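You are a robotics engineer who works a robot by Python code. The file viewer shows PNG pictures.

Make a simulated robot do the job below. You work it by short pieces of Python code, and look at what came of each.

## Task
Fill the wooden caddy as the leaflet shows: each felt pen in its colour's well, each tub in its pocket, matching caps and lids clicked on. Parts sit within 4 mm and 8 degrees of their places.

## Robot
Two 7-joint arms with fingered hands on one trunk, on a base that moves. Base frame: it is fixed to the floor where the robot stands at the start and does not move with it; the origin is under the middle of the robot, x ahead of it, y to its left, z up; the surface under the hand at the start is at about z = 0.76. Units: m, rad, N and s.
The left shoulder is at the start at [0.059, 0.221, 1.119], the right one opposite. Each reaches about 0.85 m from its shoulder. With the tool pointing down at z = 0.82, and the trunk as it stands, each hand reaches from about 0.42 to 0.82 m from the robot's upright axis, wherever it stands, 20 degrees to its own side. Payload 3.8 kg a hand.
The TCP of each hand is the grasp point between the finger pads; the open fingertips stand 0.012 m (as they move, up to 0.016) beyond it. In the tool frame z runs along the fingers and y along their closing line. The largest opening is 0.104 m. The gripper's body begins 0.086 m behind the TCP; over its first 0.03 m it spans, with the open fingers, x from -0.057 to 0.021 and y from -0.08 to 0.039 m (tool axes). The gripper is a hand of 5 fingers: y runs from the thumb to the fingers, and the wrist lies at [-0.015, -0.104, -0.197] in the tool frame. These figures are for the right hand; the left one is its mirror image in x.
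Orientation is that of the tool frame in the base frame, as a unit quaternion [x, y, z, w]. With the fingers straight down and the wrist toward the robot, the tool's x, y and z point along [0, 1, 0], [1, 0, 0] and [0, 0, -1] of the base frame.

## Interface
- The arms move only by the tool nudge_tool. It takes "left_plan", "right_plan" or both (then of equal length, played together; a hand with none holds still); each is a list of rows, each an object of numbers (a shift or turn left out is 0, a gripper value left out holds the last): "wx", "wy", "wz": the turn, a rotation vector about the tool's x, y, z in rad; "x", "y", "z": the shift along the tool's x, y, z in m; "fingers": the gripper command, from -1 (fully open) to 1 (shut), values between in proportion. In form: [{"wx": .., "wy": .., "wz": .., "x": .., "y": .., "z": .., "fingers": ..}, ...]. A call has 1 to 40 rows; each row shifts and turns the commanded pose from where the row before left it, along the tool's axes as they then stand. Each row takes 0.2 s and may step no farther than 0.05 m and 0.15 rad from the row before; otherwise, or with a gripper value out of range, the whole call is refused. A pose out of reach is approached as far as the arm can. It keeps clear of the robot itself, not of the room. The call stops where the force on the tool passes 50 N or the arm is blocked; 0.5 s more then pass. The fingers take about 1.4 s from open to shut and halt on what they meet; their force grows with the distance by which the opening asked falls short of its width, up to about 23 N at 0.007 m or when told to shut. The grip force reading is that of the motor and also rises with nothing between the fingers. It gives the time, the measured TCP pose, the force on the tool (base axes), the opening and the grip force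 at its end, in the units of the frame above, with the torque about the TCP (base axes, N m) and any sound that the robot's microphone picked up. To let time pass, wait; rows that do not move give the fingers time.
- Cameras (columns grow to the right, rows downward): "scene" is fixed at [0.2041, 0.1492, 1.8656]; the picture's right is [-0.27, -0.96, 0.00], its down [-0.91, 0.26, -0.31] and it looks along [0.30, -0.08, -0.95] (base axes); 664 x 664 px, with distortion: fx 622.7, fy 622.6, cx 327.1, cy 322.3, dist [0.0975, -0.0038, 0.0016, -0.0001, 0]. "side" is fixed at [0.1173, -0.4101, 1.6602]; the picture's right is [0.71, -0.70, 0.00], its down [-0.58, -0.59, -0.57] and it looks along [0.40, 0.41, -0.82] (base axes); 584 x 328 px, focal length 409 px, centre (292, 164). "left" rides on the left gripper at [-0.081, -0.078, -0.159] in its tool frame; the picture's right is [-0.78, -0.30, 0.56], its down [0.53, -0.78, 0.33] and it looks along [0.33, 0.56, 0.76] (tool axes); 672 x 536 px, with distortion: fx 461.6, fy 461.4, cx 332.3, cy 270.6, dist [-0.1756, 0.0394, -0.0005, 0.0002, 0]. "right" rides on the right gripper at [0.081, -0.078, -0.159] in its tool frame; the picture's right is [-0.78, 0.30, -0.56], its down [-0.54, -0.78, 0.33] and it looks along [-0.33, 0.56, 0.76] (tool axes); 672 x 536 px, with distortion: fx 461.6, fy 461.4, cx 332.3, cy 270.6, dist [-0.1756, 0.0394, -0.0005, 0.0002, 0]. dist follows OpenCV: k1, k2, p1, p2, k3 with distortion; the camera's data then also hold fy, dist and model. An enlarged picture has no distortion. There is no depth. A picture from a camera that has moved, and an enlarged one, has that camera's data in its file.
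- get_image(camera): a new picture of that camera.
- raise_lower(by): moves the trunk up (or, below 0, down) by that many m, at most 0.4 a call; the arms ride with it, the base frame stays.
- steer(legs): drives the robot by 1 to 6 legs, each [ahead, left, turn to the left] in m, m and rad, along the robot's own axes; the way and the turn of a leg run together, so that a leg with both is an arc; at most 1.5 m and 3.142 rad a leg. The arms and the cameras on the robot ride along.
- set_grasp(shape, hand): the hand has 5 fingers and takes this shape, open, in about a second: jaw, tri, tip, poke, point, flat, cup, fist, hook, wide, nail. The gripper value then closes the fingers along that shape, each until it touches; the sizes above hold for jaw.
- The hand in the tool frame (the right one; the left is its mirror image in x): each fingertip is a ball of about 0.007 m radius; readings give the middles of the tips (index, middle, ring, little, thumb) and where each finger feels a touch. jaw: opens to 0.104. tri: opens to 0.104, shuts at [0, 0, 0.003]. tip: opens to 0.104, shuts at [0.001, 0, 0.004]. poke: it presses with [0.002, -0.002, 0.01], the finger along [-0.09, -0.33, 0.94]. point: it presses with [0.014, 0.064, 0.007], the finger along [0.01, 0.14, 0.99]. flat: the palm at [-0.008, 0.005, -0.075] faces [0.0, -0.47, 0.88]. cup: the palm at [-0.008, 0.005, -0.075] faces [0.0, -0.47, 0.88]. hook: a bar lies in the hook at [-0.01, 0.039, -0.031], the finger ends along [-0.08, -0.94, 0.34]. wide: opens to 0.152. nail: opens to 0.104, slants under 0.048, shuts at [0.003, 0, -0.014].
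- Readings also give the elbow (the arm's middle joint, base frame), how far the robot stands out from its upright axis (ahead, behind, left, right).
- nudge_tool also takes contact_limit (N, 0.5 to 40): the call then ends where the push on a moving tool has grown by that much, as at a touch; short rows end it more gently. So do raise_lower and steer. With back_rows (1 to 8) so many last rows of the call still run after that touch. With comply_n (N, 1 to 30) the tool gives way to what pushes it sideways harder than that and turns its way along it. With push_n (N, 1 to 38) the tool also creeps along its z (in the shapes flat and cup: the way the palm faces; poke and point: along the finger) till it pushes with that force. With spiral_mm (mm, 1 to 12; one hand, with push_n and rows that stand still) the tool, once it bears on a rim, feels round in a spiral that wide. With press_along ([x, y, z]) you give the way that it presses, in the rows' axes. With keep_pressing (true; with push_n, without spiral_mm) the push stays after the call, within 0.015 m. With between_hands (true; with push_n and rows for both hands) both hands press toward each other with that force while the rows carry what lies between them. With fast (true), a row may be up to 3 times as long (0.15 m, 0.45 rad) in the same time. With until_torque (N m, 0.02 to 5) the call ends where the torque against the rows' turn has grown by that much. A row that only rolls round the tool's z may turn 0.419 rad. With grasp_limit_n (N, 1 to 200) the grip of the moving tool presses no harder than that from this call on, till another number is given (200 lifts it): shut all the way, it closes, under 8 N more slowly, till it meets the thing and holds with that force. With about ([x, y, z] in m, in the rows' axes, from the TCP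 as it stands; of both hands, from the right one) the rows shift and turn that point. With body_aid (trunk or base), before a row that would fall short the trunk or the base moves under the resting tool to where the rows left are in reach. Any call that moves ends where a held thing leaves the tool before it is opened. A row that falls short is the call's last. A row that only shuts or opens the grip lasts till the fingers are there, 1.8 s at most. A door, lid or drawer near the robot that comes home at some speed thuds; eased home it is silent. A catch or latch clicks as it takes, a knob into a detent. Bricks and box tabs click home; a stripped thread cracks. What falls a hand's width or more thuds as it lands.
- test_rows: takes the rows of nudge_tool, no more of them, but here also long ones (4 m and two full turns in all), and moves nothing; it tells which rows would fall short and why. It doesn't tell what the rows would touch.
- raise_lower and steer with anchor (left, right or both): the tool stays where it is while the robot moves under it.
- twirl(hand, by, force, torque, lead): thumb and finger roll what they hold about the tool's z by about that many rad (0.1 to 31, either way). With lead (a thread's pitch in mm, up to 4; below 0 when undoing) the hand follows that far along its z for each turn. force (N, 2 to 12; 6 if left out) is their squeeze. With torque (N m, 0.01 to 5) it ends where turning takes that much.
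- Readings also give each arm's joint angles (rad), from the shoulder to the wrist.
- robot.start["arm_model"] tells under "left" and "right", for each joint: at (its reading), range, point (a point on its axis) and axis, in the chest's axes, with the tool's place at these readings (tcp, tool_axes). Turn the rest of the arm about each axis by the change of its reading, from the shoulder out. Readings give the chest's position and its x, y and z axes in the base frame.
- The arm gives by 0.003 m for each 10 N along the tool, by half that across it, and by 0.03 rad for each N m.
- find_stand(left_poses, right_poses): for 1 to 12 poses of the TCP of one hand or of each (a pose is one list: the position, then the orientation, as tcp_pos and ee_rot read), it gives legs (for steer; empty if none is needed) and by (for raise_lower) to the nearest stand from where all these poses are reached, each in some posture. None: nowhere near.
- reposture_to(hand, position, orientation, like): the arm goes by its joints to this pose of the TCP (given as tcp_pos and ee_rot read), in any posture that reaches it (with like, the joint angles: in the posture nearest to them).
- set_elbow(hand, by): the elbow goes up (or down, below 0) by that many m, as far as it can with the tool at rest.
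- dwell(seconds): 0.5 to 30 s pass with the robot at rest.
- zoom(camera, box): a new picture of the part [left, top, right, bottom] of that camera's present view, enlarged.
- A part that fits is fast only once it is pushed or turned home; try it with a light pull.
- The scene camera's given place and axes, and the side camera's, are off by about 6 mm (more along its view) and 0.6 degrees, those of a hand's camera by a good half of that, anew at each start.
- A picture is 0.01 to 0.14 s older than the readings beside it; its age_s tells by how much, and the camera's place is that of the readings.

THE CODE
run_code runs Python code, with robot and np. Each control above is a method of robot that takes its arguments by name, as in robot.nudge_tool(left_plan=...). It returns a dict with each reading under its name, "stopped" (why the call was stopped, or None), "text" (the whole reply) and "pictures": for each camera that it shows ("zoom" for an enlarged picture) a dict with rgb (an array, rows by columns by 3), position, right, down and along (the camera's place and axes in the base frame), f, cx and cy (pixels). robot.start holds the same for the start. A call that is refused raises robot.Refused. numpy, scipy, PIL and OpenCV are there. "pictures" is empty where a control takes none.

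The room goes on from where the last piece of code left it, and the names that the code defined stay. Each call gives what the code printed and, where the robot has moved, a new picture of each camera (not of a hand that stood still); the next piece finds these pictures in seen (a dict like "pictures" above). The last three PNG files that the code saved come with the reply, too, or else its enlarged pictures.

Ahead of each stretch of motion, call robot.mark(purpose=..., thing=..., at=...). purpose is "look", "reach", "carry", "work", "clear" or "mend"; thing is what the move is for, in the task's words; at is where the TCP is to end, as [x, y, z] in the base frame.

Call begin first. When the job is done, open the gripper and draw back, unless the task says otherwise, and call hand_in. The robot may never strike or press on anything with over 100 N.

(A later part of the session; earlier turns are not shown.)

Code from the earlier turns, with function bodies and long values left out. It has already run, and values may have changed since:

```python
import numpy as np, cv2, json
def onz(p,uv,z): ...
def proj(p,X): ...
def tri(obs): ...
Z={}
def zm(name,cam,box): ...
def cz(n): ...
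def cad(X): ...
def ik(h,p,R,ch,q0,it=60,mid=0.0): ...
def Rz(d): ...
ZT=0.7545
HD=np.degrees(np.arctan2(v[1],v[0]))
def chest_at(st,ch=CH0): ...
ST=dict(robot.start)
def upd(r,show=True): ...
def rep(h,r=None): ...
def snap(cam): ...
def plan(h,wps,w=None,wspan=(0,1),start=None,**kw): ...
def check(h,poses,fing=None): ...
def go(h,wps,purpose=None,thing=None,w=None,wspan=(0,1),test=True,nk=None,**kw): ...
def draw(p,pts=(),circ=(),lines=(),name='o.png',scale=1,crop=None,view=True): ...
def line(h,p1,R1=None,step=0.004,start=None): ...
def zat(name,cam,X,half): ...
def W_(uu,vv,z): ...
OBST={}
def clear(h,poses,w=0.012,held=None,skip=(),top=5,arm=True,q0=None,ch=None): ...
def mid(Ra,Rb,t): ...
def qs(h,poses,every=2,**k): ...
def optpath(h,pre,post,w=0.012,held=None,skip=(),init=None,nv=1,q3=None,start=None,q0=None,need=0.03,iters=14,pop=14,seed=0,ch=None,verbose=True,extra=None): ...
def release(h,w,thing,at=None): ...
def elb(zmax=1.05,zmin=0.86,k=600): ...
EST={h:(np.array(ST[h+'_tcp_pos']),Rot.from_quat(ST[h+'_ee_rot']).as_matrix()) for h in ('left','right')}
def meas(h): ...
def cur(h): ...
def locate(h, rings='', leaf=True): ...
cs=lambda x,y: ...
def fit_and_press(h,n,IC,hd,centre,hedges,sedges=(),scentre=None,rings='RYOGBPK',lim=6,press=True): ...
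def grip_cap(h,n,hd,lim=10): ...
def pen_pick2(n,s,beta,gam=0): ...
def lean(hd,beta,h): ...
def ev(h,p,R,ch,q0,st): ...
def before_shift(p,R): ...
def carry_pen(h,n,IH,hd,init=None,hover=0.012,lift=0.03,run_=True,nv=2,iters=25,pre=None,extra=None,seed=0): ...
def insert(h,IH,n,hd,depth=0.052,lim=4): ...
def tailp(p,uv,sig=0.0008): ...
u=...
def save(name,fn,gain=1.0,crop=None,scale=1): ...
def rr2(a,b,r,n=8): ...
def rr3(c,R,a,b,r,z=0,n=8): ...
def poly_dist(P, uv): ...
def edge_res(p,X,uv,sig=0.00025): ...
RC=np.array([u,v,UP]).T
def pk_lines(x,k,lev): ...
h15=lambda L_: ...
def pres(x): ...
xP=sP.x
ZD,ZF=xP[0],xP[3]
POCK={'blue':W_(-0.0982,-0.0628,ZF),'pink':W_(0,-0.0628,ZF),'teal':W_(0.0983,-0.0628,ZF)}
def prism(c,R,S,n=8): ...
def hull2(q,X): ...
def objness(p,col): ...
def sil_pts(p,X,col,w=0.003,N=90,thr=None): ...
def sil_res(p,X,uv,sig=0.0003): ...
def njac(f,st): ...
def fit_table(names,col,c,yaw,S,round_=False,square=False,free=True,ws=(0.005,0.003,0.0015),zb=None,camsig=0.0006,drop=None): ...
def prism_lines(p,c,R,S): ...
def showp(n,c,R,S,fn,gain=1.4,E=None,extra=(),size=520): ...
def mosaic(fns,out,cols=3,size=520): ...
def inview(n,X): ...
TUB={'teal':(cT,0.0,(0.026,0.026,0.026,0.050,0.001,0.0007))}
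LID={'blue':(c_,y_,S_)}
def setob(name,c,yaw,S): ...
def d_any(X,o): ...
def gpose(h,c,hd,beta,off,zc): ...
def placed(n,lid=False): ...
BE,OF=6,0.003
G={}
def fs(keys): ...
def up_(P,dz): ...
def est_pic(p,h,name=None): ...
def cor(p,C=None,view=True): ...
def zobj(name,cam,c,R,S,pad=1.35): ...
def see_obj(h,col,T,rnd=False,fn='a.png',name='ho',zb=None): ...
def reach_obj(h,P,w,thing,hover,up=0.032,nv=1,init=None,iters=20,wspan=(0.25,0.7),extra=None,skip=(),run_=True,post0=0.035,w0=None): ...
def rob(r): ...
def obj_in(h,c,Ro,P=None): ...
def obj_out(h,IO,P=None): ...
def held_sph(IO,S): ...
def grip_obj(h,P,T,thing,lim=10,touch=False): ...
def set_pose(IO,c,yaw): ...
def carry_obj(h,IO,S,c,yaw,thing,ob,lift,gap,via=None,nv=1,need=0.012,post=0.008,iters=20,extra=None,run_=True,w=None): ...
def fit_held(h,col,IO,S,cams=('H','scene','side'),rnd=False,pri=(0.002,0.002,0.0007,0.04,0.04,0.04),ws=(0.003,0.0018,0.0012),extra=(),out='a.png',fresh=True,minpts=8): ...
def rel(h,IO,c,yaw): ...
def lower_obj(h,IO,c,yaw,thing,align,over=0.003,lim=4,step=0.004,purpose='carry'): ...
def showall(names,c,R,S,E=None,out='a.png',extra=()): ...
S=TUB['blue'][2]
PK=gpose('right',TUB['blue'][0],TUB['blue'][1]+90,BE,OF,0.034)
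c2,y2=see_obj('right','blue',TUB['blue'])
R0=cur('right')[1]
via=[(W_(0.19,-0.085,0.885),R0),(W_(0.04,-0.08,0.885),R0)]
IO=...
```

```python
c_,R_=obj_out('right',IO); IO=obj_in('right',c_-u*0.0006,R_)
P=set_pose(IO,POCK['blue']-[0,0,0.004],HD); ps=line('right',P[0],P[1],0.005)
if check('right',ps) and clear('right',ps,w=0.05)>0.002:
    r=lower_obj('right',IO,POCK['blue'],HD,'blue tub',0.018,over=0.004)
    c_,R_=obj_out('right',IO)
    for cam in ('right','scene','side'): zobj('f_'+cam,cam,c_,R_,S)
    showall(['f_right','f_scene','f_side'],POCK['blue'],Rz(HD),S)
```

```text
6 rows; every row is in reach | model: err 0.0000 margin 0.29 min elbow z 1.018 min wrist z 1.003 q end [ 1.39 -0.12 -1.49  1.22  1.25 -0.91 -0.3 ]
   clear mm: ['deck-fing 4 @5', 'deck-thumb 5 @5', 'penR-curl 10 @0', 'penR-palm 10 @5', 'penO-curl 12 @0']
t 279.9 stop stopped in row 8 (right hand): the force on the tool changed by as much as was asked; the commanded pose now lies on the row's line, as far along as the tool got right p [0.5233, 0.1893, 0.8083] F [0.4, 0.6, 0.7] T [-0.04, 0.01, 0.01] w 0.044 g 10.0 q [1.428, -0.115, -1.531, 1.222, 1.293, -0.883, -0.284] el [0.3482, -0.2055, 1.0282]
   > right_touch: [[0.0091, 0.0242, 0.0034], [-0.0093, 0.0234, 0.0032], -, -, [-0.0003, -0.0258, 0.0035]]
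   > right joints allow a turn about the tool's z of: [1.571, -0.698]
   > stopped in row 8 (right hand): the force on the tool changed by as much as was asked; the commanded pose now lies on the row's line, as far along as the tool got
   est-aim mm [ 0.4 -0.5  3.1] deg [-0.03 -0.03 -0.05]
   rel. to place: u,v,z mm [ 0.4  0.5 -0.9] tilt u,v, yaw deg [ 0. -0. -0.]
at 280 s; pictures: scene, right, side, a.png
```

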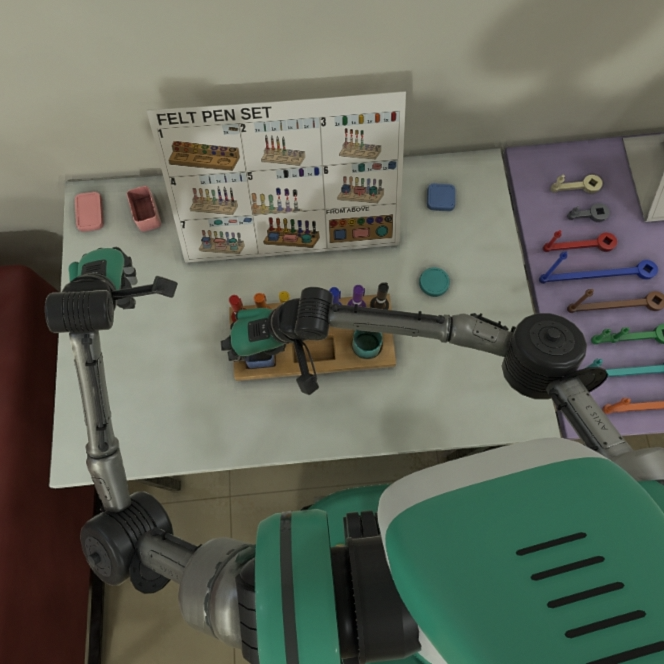

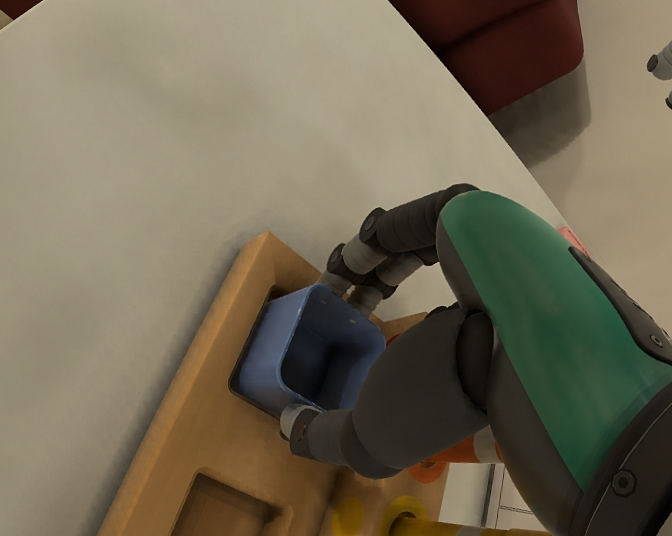

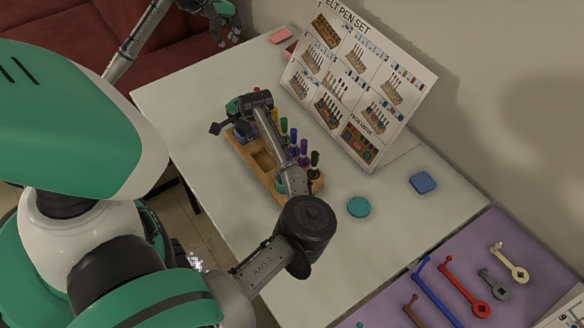

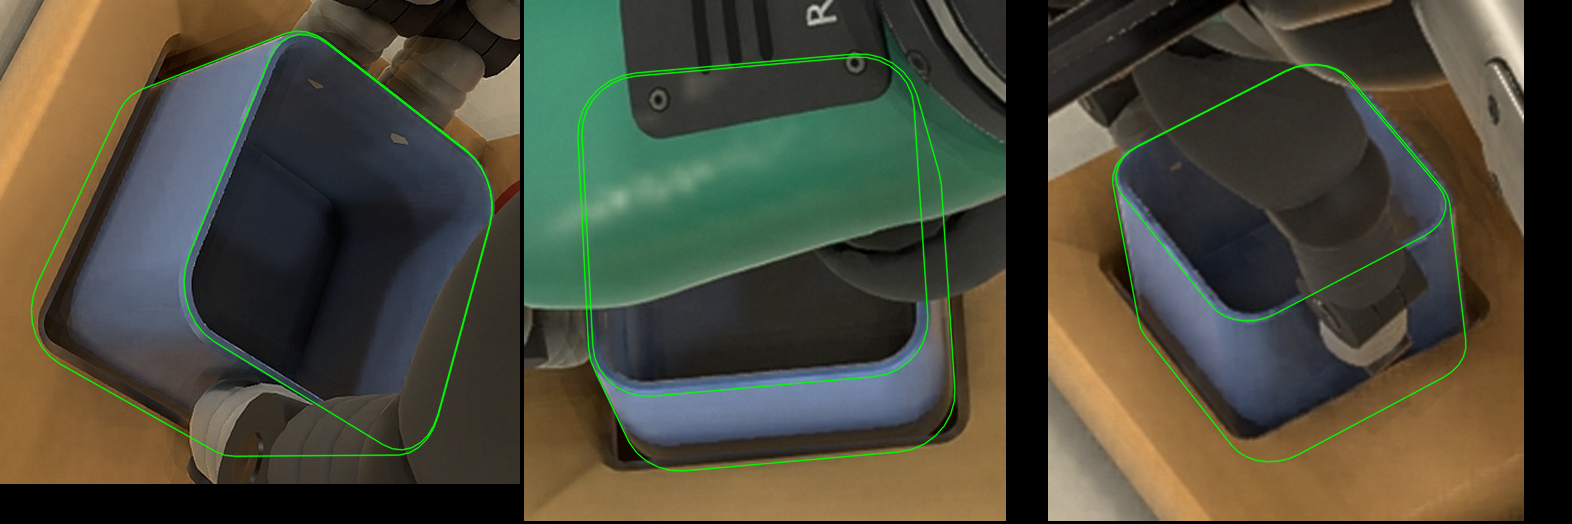

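```python
qL0=np.array([0.9,0.5,-0.4,1.2,0.6,-1.3,0.3]); qL1=np.array([1.2,0.3,-1.2,1.6,1.2,-1.1,-0.3]); qR0=np.array([1.0,0.5,-0.9,1.2,0.5,-1.4,0.9]); qR1=np.array(ST['right_joint angles'])
def best_q(h,P,ch,q0):
    q,e,m,pts=ik(h,P[0],P[1],ch,q0,it=40,mid=0.1); return q,e,m,pts
tasks=[('pt0','left',G['pt'][1],qL0),('pl0','left',G['pl'][1],qL0),('pt1','left',G['pt'][2],qL1),('bl0','right',G['bl'][1],qR0),('bl1','right',G['bl'][2],qR1),('tl0','right',G['tl'][1],qR1),('tl1','right',G['tl'][2],qR1)]
res=[]
for dz in (0,-0.08):
  for x in (0.08,0.12,0.16,0.20):
    for y in (0.05,0.10,0.15,0.20,0.25,0.30):
        vv=cad([x,y,0])[1]
        if vv>-0.41: continue
        for th in (-30,-20,-10,0,10):
            ch=chest_at([x,y,np.radians(th)]); ch=(ch[0]+[0,0,dz],ch[1]); o=[]
            for n,h,P,q0 in tasks:
                q,e,m,pts=best_q(h,P,ch,q0); o.append(-e*10 if e>1e-3 else min(m,q[3]-0.3))
            res.append((dz,x,y,th,round(vv,3),o))
for title,idx in (('all',range(7)),('no bl0',[0,1,2,4,5,6]),('left only',[0,1,2])):
  for dz in (0,-0.08):
    print(title,dz)
    for r_ in sorted([r_ for r_ in res if r_[0]==dz],key=lambda r_:-min(r_[5][i] for i in idx))[:5]: print('  ',r_[:5],np.round(r_[5],2))
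```

```text
all 0
   (0, 0.16, 0.3, -30, np.float64(-0.44)) [0.4  0.47 0.51 0.93 0.18 0.74 0.19]
   (0, 0.16, 0.3, -20, np.float64(-0.44)) [0.39 0.46 0.5  0.93 0.18 0.74 0.19]
   (0, 0.16, 0.3, -10, np.float64(-0.44)) [0.39 0.45 0.5  0.93 0.17 0.73 0.19]
   (0, 0.16, 0.3, 0, np.float64(-0.44)) [0.38 0.44 0.5  0.94 0.17 0.73 0.19]
   (0, 0.16, 0.3, 10, np.float64(-0.44)) [0.38 0.44 0.49 0.94 0.17 0.73 0.19]
all -0.08
   (-0.08, 0.12, 0.25, -30, np.float64(-0.471)) [0.37 0.13 0.64 0.86 0.28 0.63 0.16]
   (-0.08, 0.16, 0.3, -30, np.float64(-0.44)) [0.43 0.61 0.49 0.92 0.11 0.65 0.14]
   (-0.08, 0.16, 0.3, -20, np.float64(-0.44)) [0.43 0.6  0.49 0.92 0.11 0.65 0.13]
   (-0.08, 0.16, 0.3, -10, np.float64(-0.44)) [0.42 0.6  0.49 0.92 0.11 0.64 0.13]
   (-0.08, 0.16, 0.3, 0, np.float64(-0.44)) [0.42 0.59 0.48 0.92 0.11 0.64 0.13]
no bl0 0
   (0, 0.16, 0.3, -30, np.float64(-0.44)) [0.4  0.47 0.51 0.93 0.18 0.74 0.19]
   (0, 0.16, 0.3, -20, np.float64(-0.44)) [0.39 0.46 0.5  0.93 0.18 0.74 0.19]
   (0, 0.16, 0.3, -10, np.float64(-0.44)) [0.39 0.45 0.5  0.93 0.17 0.73 0.19]
   (0, 0.16, 0.3, 0, np.float64(-0.44)) [0.38 0.44 0.5  0.94 0.17 0.73 0.19]
   (0, 0.16, 0.3, 10, np.float64(-0.44)) [0.38 0.44 0.49 0.94 0.17 0.73 0.19]
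no bl0 -0.08
   (-0.08, 0.12, 0.25, -30, np.float64(-0.471)) [0.37 0.13 0.64 0.86 0.28 0.63 0.16]
   (-0.08, 0.16, 0.3, -30, np.float64(-0.44)) [0.43 0.61 0.49 0.92 0.11 0.65 0.14]
   (-0.08, 0.16, 0.3, -20, np.float64(-0.44)) [0.43 0.6  0.49 0.92 0.11 0.65 0.13]
   (-0.08, 0.16, 0.3, -10, np.float64(-0.44)) [0.42 0.6  0.49 0.92 0.11 0.64 0.13]
   (-0.08, 0.16, 0.3, 0, np.float64(-0.44)) [0.42 0.59 0.48 0.92 0.11 0.64 0.13]
left only 0
   (0, 0.16, 0.25, -30, np.float64(-0.432)) [0.52 0.51 0.65 1.02 0.2  0.59 0.1 ]
   (0, 0.16, 0.2, -30, np.float64(-0.424)) [0.62 0.5  0.52 0.94 0.25 0.47 0.03]
   (0, 0.16, 0.25, -20, np.float64(-0.432)) [0.51 0.5  0.65 1.02 0.2  0.59 0.09]
   (0, 0.16, 0.2, -20, np.float64(-0.424)) [0.61 0.5  0.52 0.94 0.25 0.47 0.03]
   (0, 0.16, 0.25, -10, np.float64(-0.432)) [0.51 0.49 0.66 1.02 0.19 0.59 0.09]
left only -0.08
   (-0.08, 0.16, 0.25, -30, np.float64(-0.432)) [0.55 0.65 0.59 0.85 0.14 0.5  0.04]
   (-0.08, 0.16, 0.25, -20, np.float64(-0.432)) [0.54 0.64 0.59 0.85 0.13 0.5  0.03]
   (-0.08, 0.16, 0.25, -10, np.float64(-0.432)) [0.54 0.64 0.59 0.86 0.13 0.5  0.03]
   (-0.08, 0.16, 0.25, 0, np.float64(-0.432)) [0.54 0.63 0.6  0.86 0.13 0.5  0.03]
   (-0.08, 0.16, 0.25, 10, np.float64(-0.432)) [0.53 0.62 0.6  0.86 0.13 0.49 0.03]
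at 280 s; pictures: none, as the robot has not moved
```

```python
res=[]
for dz in (0,):
  for x in (0.04,0.07,0.10,0.13,0.16):
    for y in (0.05,0.10,0.15,0.20,0.25,0.30):
        vv=cad([x,y,0])[1]
        if vv>-0.41: continue
        for th in (-35,-28,-20,-14,-8,0):
            ch=chest_at([x,y,th]); ch=(ch[0]+[0,0,dz],ch[1]); o=[]; q2=[]
            for n,h,P,q0 in tasks:
                q,e,m,pts=best_q(h,P,ch,q0); o.append(-e*10 if e>1e-3 else min(m,q[3]-0.3)); q2.append(q[1])
            res.append((dz,x,y,th,float(round(vv,3)),o,q2))
for title,lim in (('v<-0.41',-0.41),('v<-0.45',-0.45),('v<-0.48',-0.48)):
    print(title)
    for r_ in sorted([r_ for r_ in res if r_[4]<lim],key=lambda r_:-min(r_[5]))[:7]: print('  ',r_[:5],np.round(r_[5],2),np.round(r_[6],2))
```

```text
v<-0.41
   (0, 0.16, 0.3, -20, -0.44) [0.59 0.83 0.51 0.39 0.46 0.97 0.41] [0.48 0.66 0.51 0.41 0.73 1.14 1.29]
   (0, 0.1, 0.2, -14, -0.483) [0.68 0.37 0.51 0.44 0.67 0.85 0.41] [0.41 0.49 0.7  0.36 0.47 1.09 1.09]
   (0, 0.13, 0.3, -8, -0.47) [0.52 0.46 0.65 0.56 0.39 0.91 0.36] [0.12 0.28 0.25 0.69 0.97 1.4  1.55]
   (0, 0.13, 0.25, -14, -0.462) [0.72 0.69 0.54 0.56 0.51 0.85 0.35] [0.39 0.52 0.55 0.5  0.67 1.22 1.29]
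   (0, 0.16, 0.3, -14, -0.44) [0.63 0.86 0.6  0.62 0.37 0.88 0.34] [0.34 0.51 0.38 0.62 0.88 1.32 1.47]
   (0, 0.16, 0.25, -20, -0.432) [0.61 0.87 0.36 0.61 0.48 0.83 0.33] [0.59 0.74 0.68 0.44 0.59 1.14 1.21]
   (0, 0.13, 0.3, -14, -0.47) [0.68 0.67 0.68 0.33 0.48 0.99 0.43] [0.28 0.44 0.38 0.47 0.81 1.22 1.37]
v<-0.45
   (0, 0.1, 0.2, -14, -0.483) [0.68 0.37 0.51 0.44 0.67 0.85 0.41] [0.41 0.49 0.7  0.36 0.47 1.09 1.09]
   (0, 0.13, 0.3, -8, -0.47) [0.52 0.46 0.65 0.56 0.39 0.91 0.36] [0.12 0.28 0.25 0.69 0.97 1.4  1.55]
   (0, 0.13, 0.25, -14, -0.462) [0.72 0.69 0.54 0.56 0.51 0.85 0.35] [0.39 0.52 0.55 0.5  0.67 1.22 1.29]
   (0, 0.13, 0.3, -14, -0.47) [0.68 0.67 0.68 0.33 0.48 0.99 0.43] [0.28 0.44 0.38 0.47 0.81 1.22 1.37]
   (0, 0.13, 0.2, -20, -0.453) [0.71 0.81 0.32 0.5  0.65 0.83 0.39] [0.64 0.75 0.86 0.3  0.38 1.01 1.01]
   (0, 0.13, 0.25, -20, -0.462) [0.68 0.84 0.44 0.3  0.6  0.95 0.44] [0.54 0.68 0.68 0.28 0.53 1.04 1.11]
   (0, 0.13, 0.2, -14, -0.453) [0.74 0.67 0.41 0.71 0.55 0.74 0.3 ] [0.48 0.59 0.72 0.49 0.52 1.18 1.18]
v<-0.48
   (0, 0.1, 0.2, -14, -0.483) [0.68 0.37 0.51 0.44 0.67 0.85 0.41] [0.41 0.49 0.7  0.36 0.47 1.09 1.09]
   (0, 0.1, 0.25, -14, -0.491) [0.61 0.4  0.63 0.21 0.63 0.97 0.46] [0.32 0.43 0.54 0.33 0.61 1.12 1.2 ]
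   (0, 0.1, 0.2, -20, -0.483) [ 0.77  0.57  0.41 -0.    0.73  0.96  0.5 ] [0.57 0.66 0.85 0.06 0.33 0.91 0.93]
   (0, 0.1, 0.25, -8, -0.491) [ 0.35 -0.01  0.73  0.5   0.53  0.88  0.38] [0.14 0.17 0.4  0.57 0.76 1.3  1.37]
   (0, 0.1, 0.2, -8, -0.483) [ 0.47 -0.02  0.6   0.66  0.58  0.76  0.32] [0.25 0.25 0.56 0.57 0.61 1.27 1.27]
   (0, 0.1, 0.3, -8, -0.499) [ 0.1  -0.04  0.64  0.23  0.51  0.96  0.46] [-0.02  0.07  0.24  0.52  0.9   1.3   1.45]
   (0, 0.07, 0.1, -20, -0.496) [ 0.63 -0.15  0.36 -0.14  0.38  0.94  0.6 ] [ 0.65  0.62  1.18 -0.03 -0.02  0.7   0.61]
at 280 s; pictures: none, as the robot has not moved
```

```python
zm('Dsofa','side',[0,0,290,163]); zm('Ssofa','scene',[0,230,330,664])
save('Dsofa','a.png',2.2,scale=1.5); save('Ssofa','b.png',2.2)
pL=snap('left'); Z['Lsofa']=pL; save('Lsofa','c.png',1.8)
```

```text
at 280 s; pictures: a.png, b.png, c.png
```

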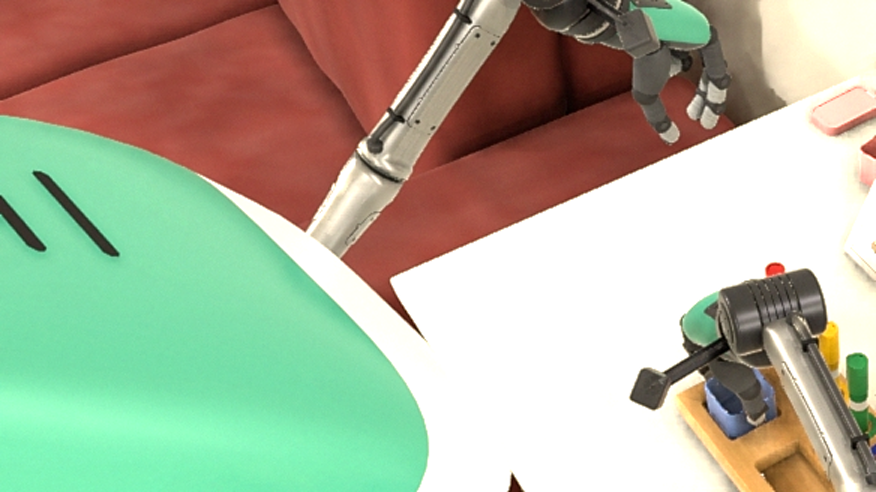

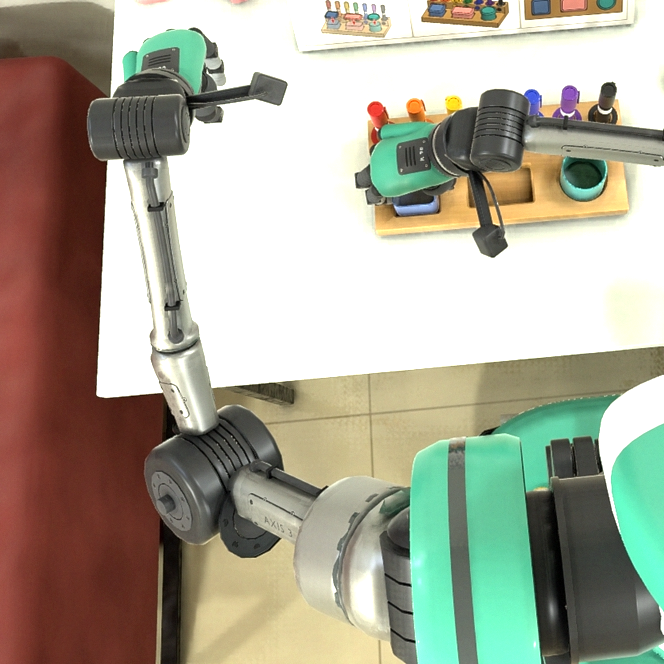

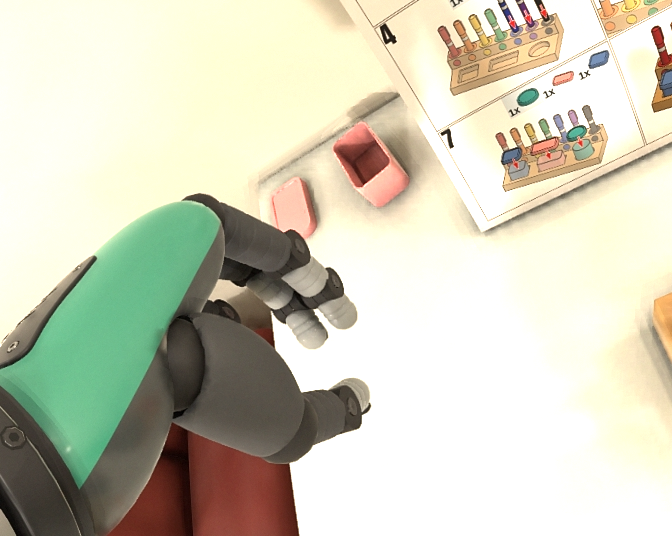

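```python
q=cz('Ssofa')
print('sofa foot',[cad(onz(q,uv,0.0)).round(2) for uv in ((182,560),(179,660))],[onz(q,uv,0.0).round(2) for uv in ((182,560),(179,660))])
print('table foot',[onz(q,uv,0.02).round(2) for uv in ((293,403),(245,398))], 'base rim',[onz(q,uv,0.25).round(2) for uv in ((482,430),(530,408),(600,396))])
print('armrest corner',tri([(cz('Ssofa'),(55,57)),(cz('Dsofa'),(688/1.5,82/1.5))]) if 1 else '')
print(ST['robot x, y, heading'],ST['stands out'],ST['left_elbow'],ST['right_elbow'])
```

```text
sofa foot [array([-0.62, -0.48,  0.  ]), array([-0.62, -0.64,  0.  ])] [array([0.2 , 0.77, 0.  ]), array([0.04, 0.8 , 0.  ])]
table foot [array([0.42, 0.53, 0.02]), array([0.45, 0.61, 0.02])] base rim [array([0.27, 0.19, 0.25]), array([0.28, 0.11, 0.25]), array([ 0.27, -0.01,  0.25])]
armrest corner (array([0.7844, 0.5711, 0.8051]), [7.7, 7.7])
[0.0439, 0.0045, -0.146] [0.579, 0.366, 0.509, 0.31] [0.2597, 0.415, 0.9491] [0.3482, -0.2055, 1.0282]
at 280 s; pictures: none, as the robot has not moved
```

```python
release('right',0.060,'blue tub'); setob('bluetub',POCK['blue'],HD,TUB['blue'][2])
st0=np.array([0.042,0.005,np.degrees(-0.150)]); st1=np.array([0.12,0.215,-14.0])
def pre_drive(P):
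    dR=Rz(st0[2]-st1[2]); return np.array([st0[0],st0[1],0])+dR@(P[0]-[st1[0],st1[1],0]),dR@P[1]
PT_L=gpose('right',LID['teal'][0],66,8,0,0.0096+0.009*np.sin(np.radians(8)))
PW=pre_drive(up_(PT_L,0.10)); print(PW[0])
p0,R0=cur('right')
wps=optpath('right',[(p0+[0,0,0.026],R0)],[PW],w=0.062,nv=2,iters=20,extra=elb(1.06,0.86),need=0.025,init=[(W_(-0.03,-0.085,0.87),R0),(W_(0.16,-0.08,0.875),mid(R0,PW[1],0.7))])
poses,fi=plan('right',wps); ok=check('right',poses); c=clear('right',poses,w=0.060); qs('right',poses,5)
if ok and c>0.002:
    go('right',wps,'clear','blue tub',test=False)
    for n in ('blue','teal'):
        for cam in ('scene','side'): zobj('T_%s_%s'%(n,cam),cam,POCK[n],Rz(HD),TUB[n][2])
    showall(['T_blue_scene','T_blue_side'],POCK['blue'],Rz(HD),TUB['blue'][2])
```

```text
opened 0.0606 None None
[ 0.5404 -0.3316  0.8751]
   cost 19.4 via [[0.486, 0.071, 0.882], [0.485, -0.093, 0.892]]
17 rows; every row is in reach | model: err 0.0000 margin 0.29 min elbow z 1.034 min wrist z 1.019 q end [ 1.39  1.12 -1.23  1.6   1.91 -1.13 -1.11]
   clear mm: ['bluetub-thumb 3 @0', 'bluetub-fing 6 @0', 'penR-curl 10 @0', 'penO-curl 12 @0', 'penR-palm 14 @0']
     0 [ 1.45 -0.11 -1.52  1.24  1.3  -0.9  -0.27] el [ 0.35 -0.2   1.03] e 0.0000
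     5 [ 1.51  0.44 -1.42  1.84  1.38 -1.01 -0.21] el [ 0.32 -0.36  1.06] e 0.0000
     10 [ 1.45  0.97 -1.31  1.97  1.67 -1.04 -0.59] el [ 0.21 -0.47  1.07] e 0.0000
     15 [ 1.39  1.12 -1.24  1.63  1.9  -1.12 -1.08] el [ 0.17 -0.49  1.07] e 0.0000
     16 [ 1.39  1.12 -1.23  1.6   1.91 -1.13 -1.11] el [ 0.17 -0.49  1.07] e 0.0000
t 285.2 stop None right p [0.5416, -0.3307, 0.8741] F [-0.7, -0.4, 0.0] T [0.02, -0.02, -0.01] w 0.0603 g 0.0 q [1.381, 1.115, -1.236, 1.59, 1.908, -1.126, -1.114] el [0.1757, -0.4936, 1.0734]
   > right joints allow a turn about the tool's z of: [3.491, -2.269]
   est-aim mm [ 0.9  0.8 -0.8] deg [0.04 0.07 0.01]
at 285 s; pictures: scene, right, side, a.png
```

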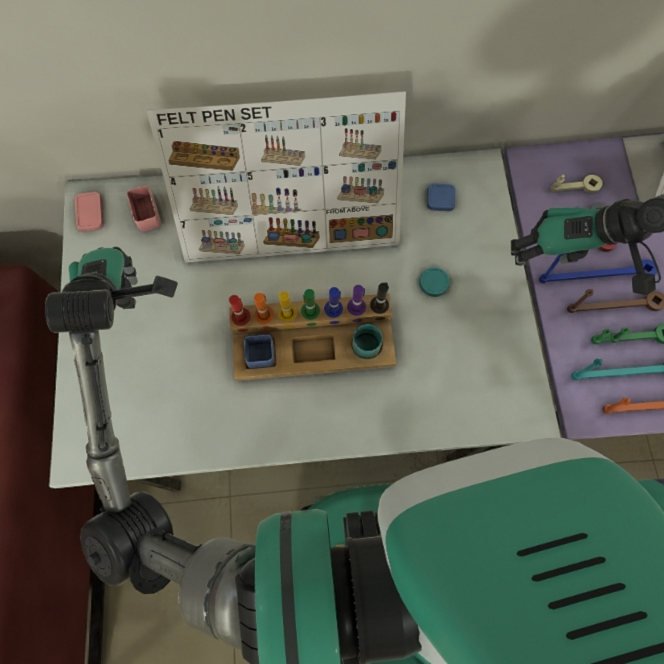

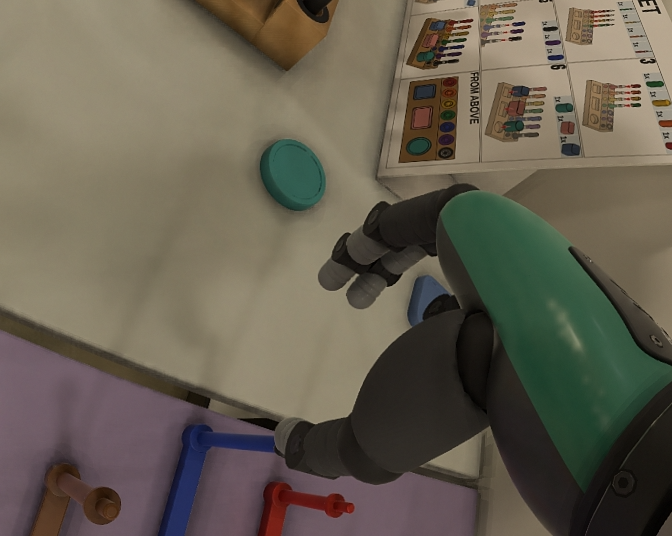

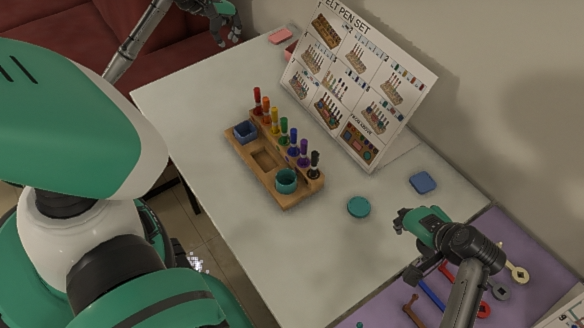

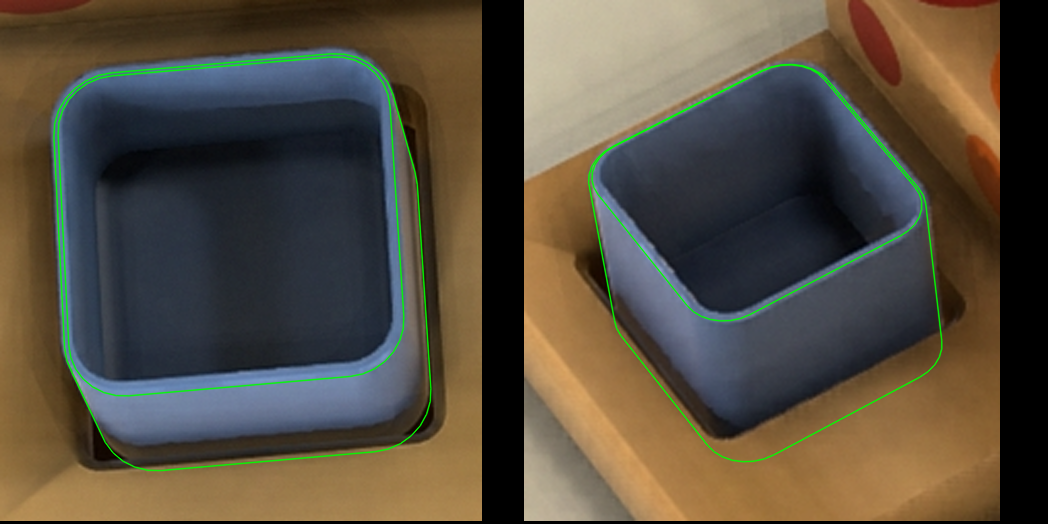

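```python
SEAT={}
def rimdrop(c,yaw,S,tol=0.0025):
    def f(n,uv):
        q=cor(Z[n]); X=rr3(c,Rz(yaw),S[0],S[1],S[2],S[3],16); s=np.linalg.norm(X.mean(0)-q['position'])/Z[n]['f']; return abs(poly_dist(proj(q,X),[uv])[0])*s>tol
    return f
for n,yaw in (('blue',HD),('teal',0)):
    nm=['T_%s_scene'%n,'T_%s_side'%n]; S_=TUB[n][2]
    c_,y_,_,E=fit_table(nm,n,POCK[n],yaw,S_,round_=(n=='teal'),square=(n=='blue'),free=False,ws=(0.0025,0.0015),zb=ZF,drop=rimdrop(POCK[n],yaw,S_),camsig=0.0004)
    SEAT[n]=(c_,yaw if n=='teal' else y_); print('   rel',((cad(c_)-cad(POCK[n]))*1000).round(1)); showall(nm,c_,Rz(y_),S_,E,out=n+'.png')
zm('REF_cad','scene',[215,265,415,400]); Z['REF_scene']=snap('scene'); Z['REF_side']=snap('side')
```

```text
blue c [0.5251 0.1891 0.7714] yaw -9.5 S mm [25.  25.   9.  42.   1.   0.7]
    T_blue_scene 56 pts, in 47 shift mm [ 0.  -0.1]
    T_blue_side 41 pts, in 40 shift mm [-0.1  0. ]
   rel [-0.4  0.9  0. ]
teal c [ 0.4926 -0.0042  0.7714] yaw 1.8 S mm [26.  26.  26.  50.   1.   0.7]
    T_teal_scene 53 pts, in 49 shift mm [ 0.1 -0.1]
    T_teal_side 45 pts, in 44 shift mm [-0.1 -0.1]
   rel [-1.   0.5  0. ]
at 285 s; pictures: blue.png, teal.png
```

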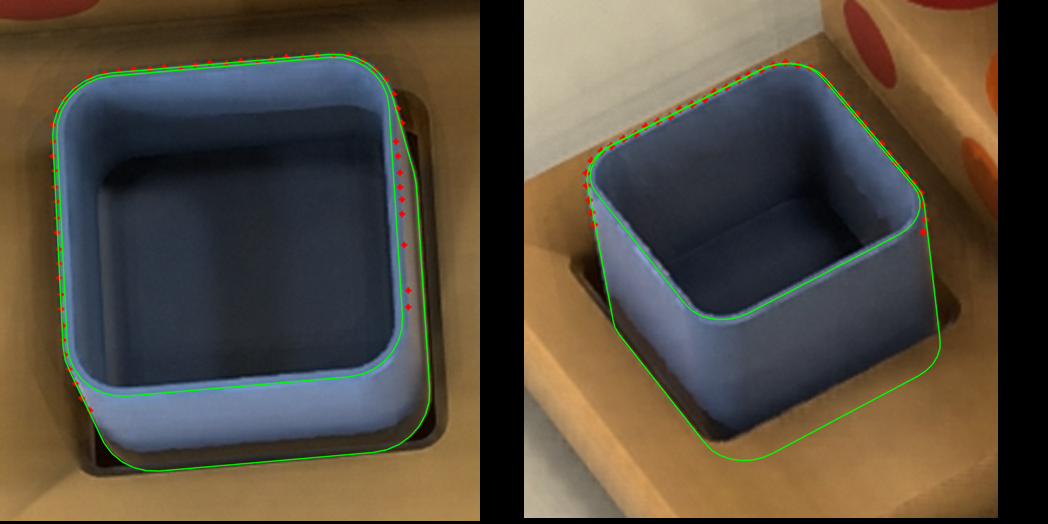

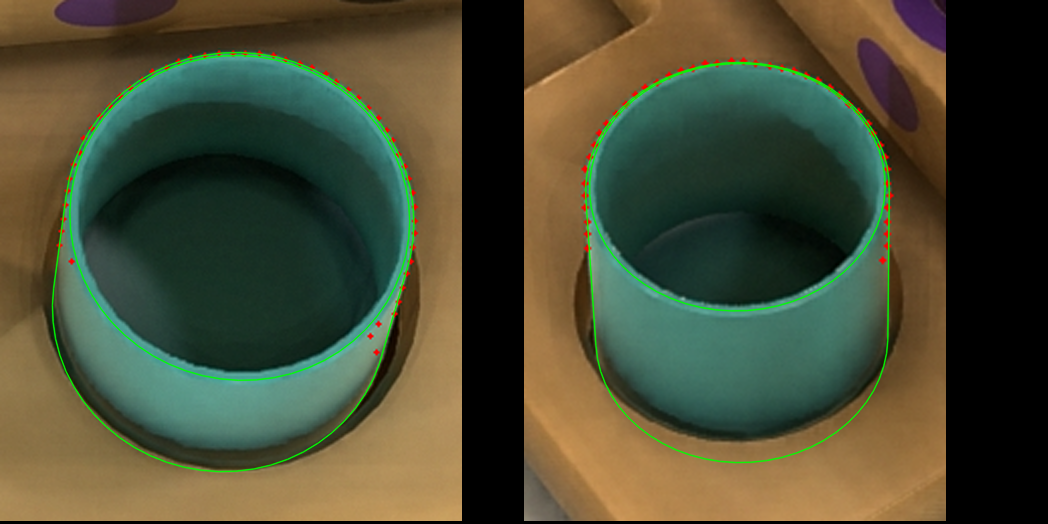

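```python
pL=cur('left')[0]; dR=Rz(st1[2]-st0[2]); aimL=np.array([st1[0],st1[1],0])+dR@(pL-[st0[0],st0[1],0]); print(aimL)
robot.mark(purpose='reach',thing='pink tub',at=[round(float(x),3) for x in aimL])
r=upd(robot.steer(legs=[[0.042,0.219,-0.094]]))
for h in ('left','right'): EST[h]=meas(h); rep(h)
print(r['stopped'],ST['robot x, y, heading'],ST['stands out'])
```

```text
[0.7377 0.5151 0.9487]
t 287.3 stop None left p [0.7472, 0.5167, 0.9481] F [0.6, -0.4, -0.7] T [0.0, 0.05, -0.01] w 0.0218 g 0.1 q [0.538, 0.831, 0.209, 1.845, 0.757, -1.639, 0.185] el [0.3876, 0.5994, 0.9515]
t 287.3 stop None right p [0.595, -0.1659, 0.8739] F [-0.1, 0.8, 0.2] T [0.01, 0.02, -0.01] w 0.0603 g 0.1 q [1.381, 1.115, -1.236, 1.592, 1.908, -1.124, -1.114] el [0.2111, -0.2932, 1.0724]
None [0.1297, 0.2166, -0.248] [0.598, 0.366, 0.51, 0.539]
at 287 s; pictures: scene, right, left, side
```

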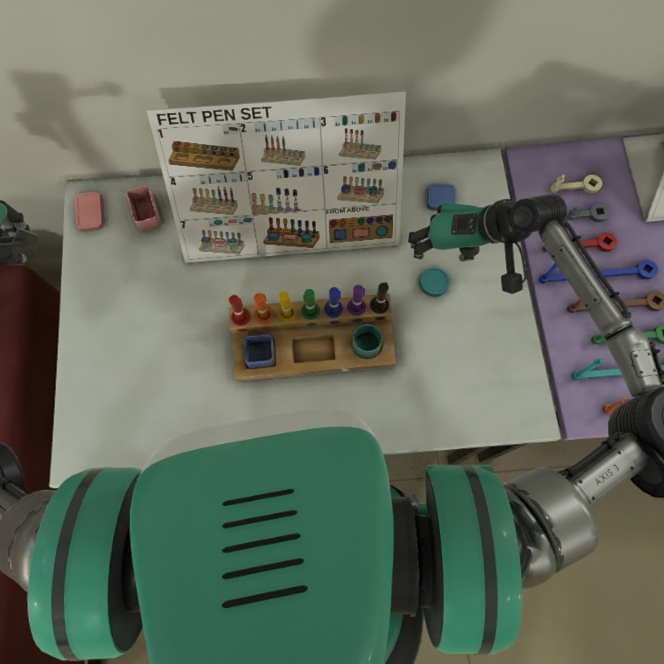

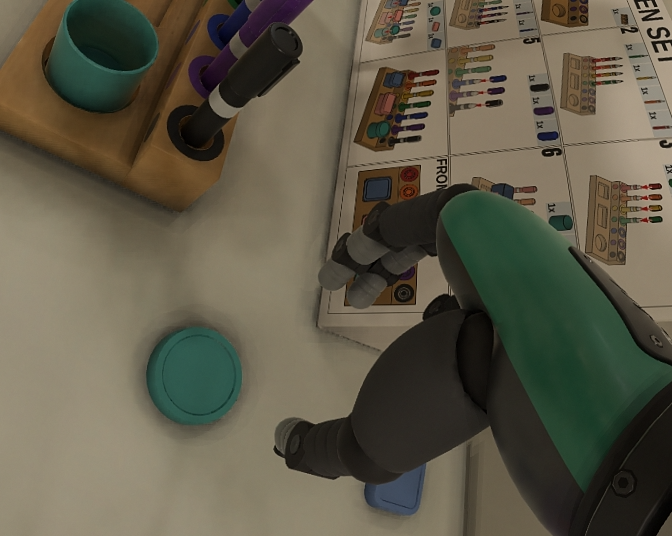

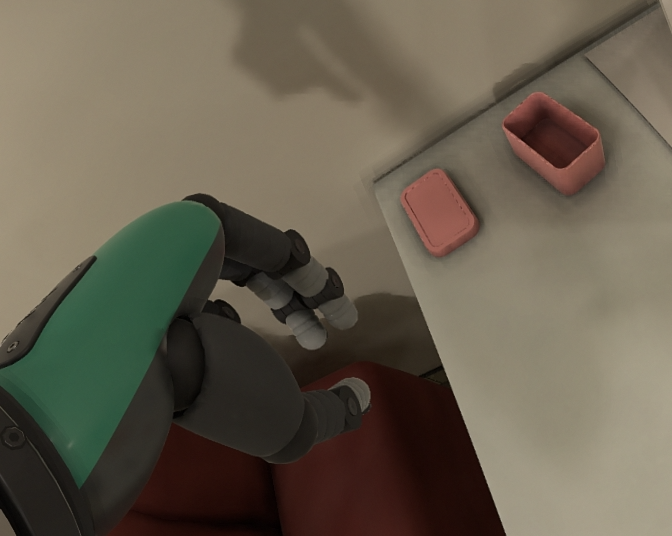

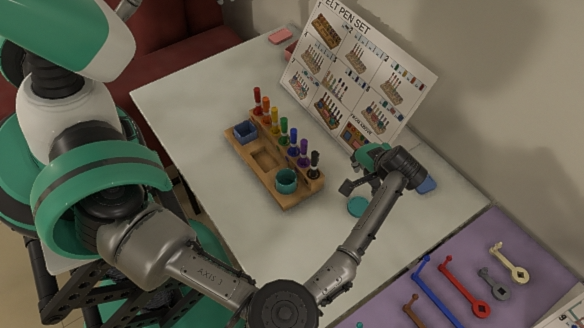

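```python
pL=snap('left'); q=cor(pL,view=False); print('table back edge',[cad(onz(q,uv,ZT)).round(3) for uv in ((375,184),(480,115),(580,55))])
q=cor(Z['REF_scene']); print([cad(onz(q,uv,ZT)).round(3) for uv in ((66,181),(150,176),(450,153))])
OBST['wall']=('box',W_(0,0.345+0.05,1.0),RC,np.array([1.2,0.05,1.0]))
c2,y2=see_obj('left','pink',TUB['pink'])
PK=gpose('left',TUB['pink'][0],TUB['pink'][1],BE,OF,0.034)
p0,R0=cur('left')
reach_obj('left',PK,0.090,'pink tub',0.026,up=0,wspan=(0.05,0.6),post0=0.025,skip=('pinktub',),run_=False,init=[(np.array([0.82,0.41,0.91]),mid(R0,PK[1],0.6))])
zat('Dleaf','side',np.array([0.85,0.27,0.9]),80); draw(Z['Dleaf'],lines=[[OBST['leaflet'][1]+OBST['leaflet'][2]@(OBST['leaflet'][3]*np.array(s)) for s in ((-1,-1,0),(-1,1,0),(1,1,0),(1,-1,0),(-1,-1,0))]],name='b.png',scale=1.5)
draw(Z['REF_scene'],lines=[[OBST['leaflet'][1]+OBST['leaflet'][2]@(OBST['leaflet'][3]*np.array(s)) for s in ((-1,-1,0),(-1,1,0),(1,1,0),(1,-1,0),(-1,-1,0))]],name='c.png',scale=2.5,crop=[50,70,330,300])
```

```text
table back edge [array([-0.466,  0.337,  0.76 ]), array([-0.343,  0.338,  0.76 ]), array([-0.238,  0.335,  0.76 ])]
[array([-0.466,  0.341,  0.76 ]), array([-0.301,  0.34 ,  0.76 ]), array([0.317, 0.339, 0.76 ])]
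pink c [0.8706 0.3449 0.7603] yaw 3.8 S mm [37.  22.   9.  40.   1.   0.7]
    ho 90 pts, in 90 shift mm [0. 0.]
   seen off by mm [-0.6  1.5  0. ] deg 0.0
   cost 10.2 via [[0.836, 0.392, 0.879]]
10 rows; every row is in reach | model: err 0.0001 margin 0.38 min elbow z 0.943 min wrist z 0.996 q end [ 0.95  0.4  -0.45  1.19  0.19 -1.3   0.52]
   clear mm: ['table-elbow 119 @0', 'table-fing 169 @0', 'table-thumb 169 @0']
   clear mm: ['pinktub-fing 15 @8', 'pinktub-thumb 16 @8', 'leaflet-palm 27 @8', 'wall-fing 30 @7']
   clear mm: ['leaflet-cam 23 @0', 'table-fing 23 @0', 'table-thumb 24 @0', 'leaflet-palm 24 @0']
     0 [ 0.57  0.82  0.16  1.83  0.73 -1.63  0.21] el [0.39 0.6  0.95] e 0.0000
     5 [ 0.94  0.51 -0.36  1.42  0.3  -1.48  0.45] el [0.47 0.5  0.95] e 0.0000
     8 [ 0.98  0.41 -0.44  1.23  0.21 -1.36  0.51] el [0.48 0.46 0.95] e 0.0001
at 287 s; pictures: scene, side, a.png, b.png, c.png
```

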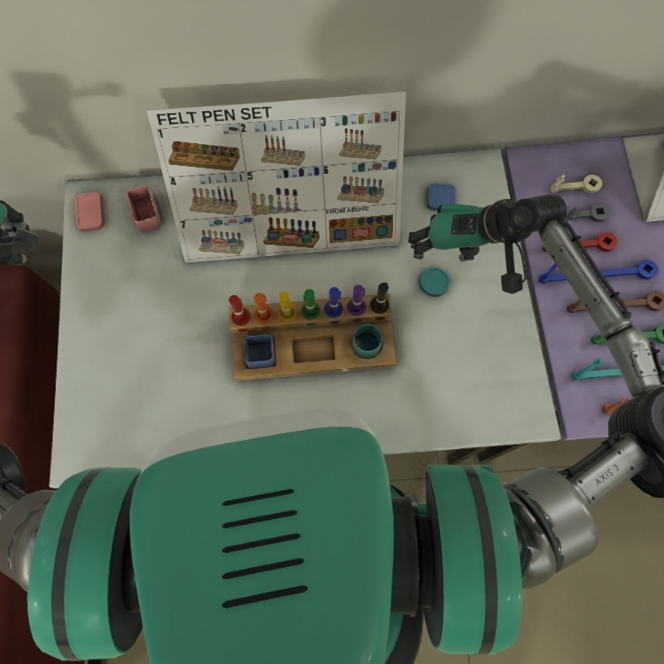

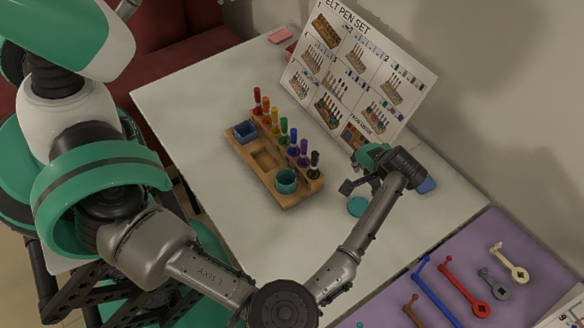

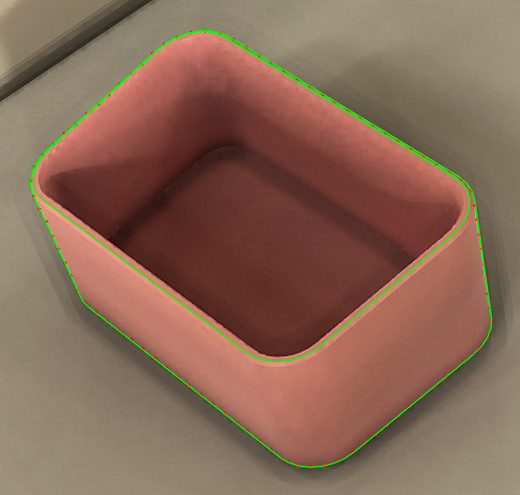

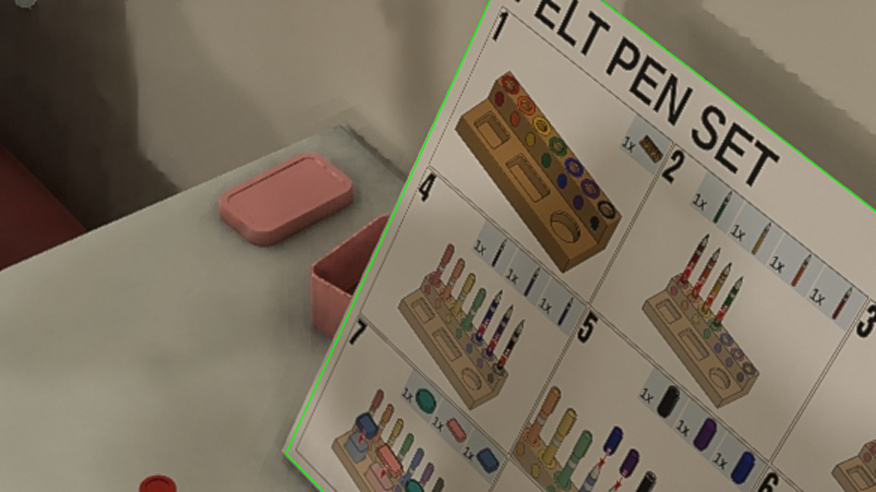

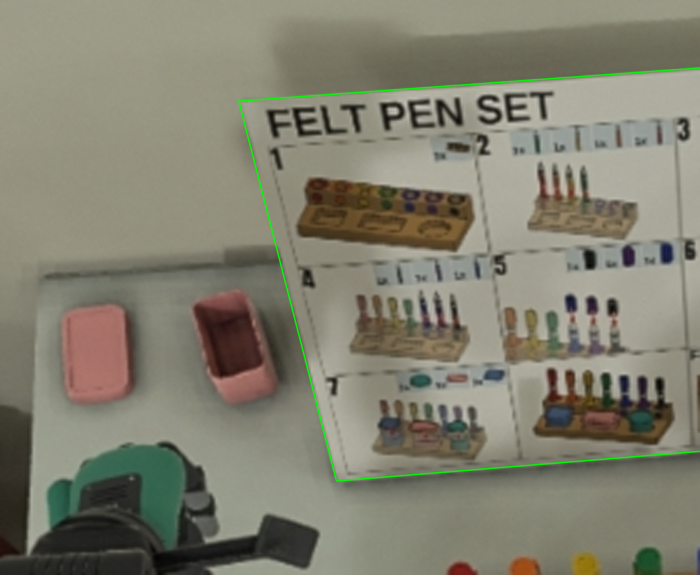

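```python
OBST['wall']=('box',W_(0,0.340+0.05,1.0),RC,np.array([1.2,0.05,1.0]))
if reach_obj('left',PK,0.090,'pink tub',0.026,up=0,wspan=(0.05,0.7),post0=0.025,skip=('pinktub',),init=[(np.array([0.82,0.41,0.91]),mid(R0,PK[1],0.6))]):
    c2,y2=see_obj('left','pink',TUB['pink'])
```

```text
cost 10.2 via [[0.836, 0.392, 0.879]]
10 rows; every row is in reach | model: err 0.0001 margin 0.38 min elbow z 0.943 min wrist z 0.996 q end [ 0.95  0.4  -0.45  1.19  0.19 -1.3   0.52]
   clear mm: ['table-elbow 119 @0', 'table-fing 169 @0', 'table-thumb 169 @0']
   clear mm: ['pinktub-fing 15 @8', 'pinktub-thumb 16 @8', 'wall-fing 25 @7', 'leaflet-palm 27 @8']
   clear mm: ['leaflet-cam 23 @0', 'table-fing 23 @0', 'table-thumb 24 @0', 'leaflet-palm 24 @0']
     0 [ 0.57  0.82  0.16  1.83  0.73 -1.63  0.21] el [0.39 0.6  0.95] e 0.0000
     5 [ 0.94  0.51 -0.36  1.42  0.3  -1.48  0.45] el [0.47 0.5  0.95] e 0.0000
     8 [ 0.98  0.41 -0.44  1.23  0.21 -1.36  0.51] el [0.48 0.46 0.95] e 0.0001
t 290.1 stop None left p [0.8703, 0.3371, 0.8244] F [0.3, -0.2, -0.5] T [0.0, 0.0, 0.0] w 0.0889 g 0.1 q [0.974, 0.401, -0.422, 1.234, 0.194, -1.358, 0.499] el [0.4723, 0.4617, 0.9448]
   > left joints allow a turn about the tool's z of: [1.222, -1.047]
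   est-aim mm [-0.9 -2.3  0.1] deg [ 0.13 -0.15  0.  ]
pink c [0.8711 0.3433 0.7603] yaw 2.3 S mm [37.  22.   9.  40.   1.   0.7]
    ho 32 pts, in 27 shift mm [ 0. -0.]
   seen off by mm [-0.1 -0.1  0. ] deg -1.5
at 290 s; pictures: scene, left, side, a.png
```

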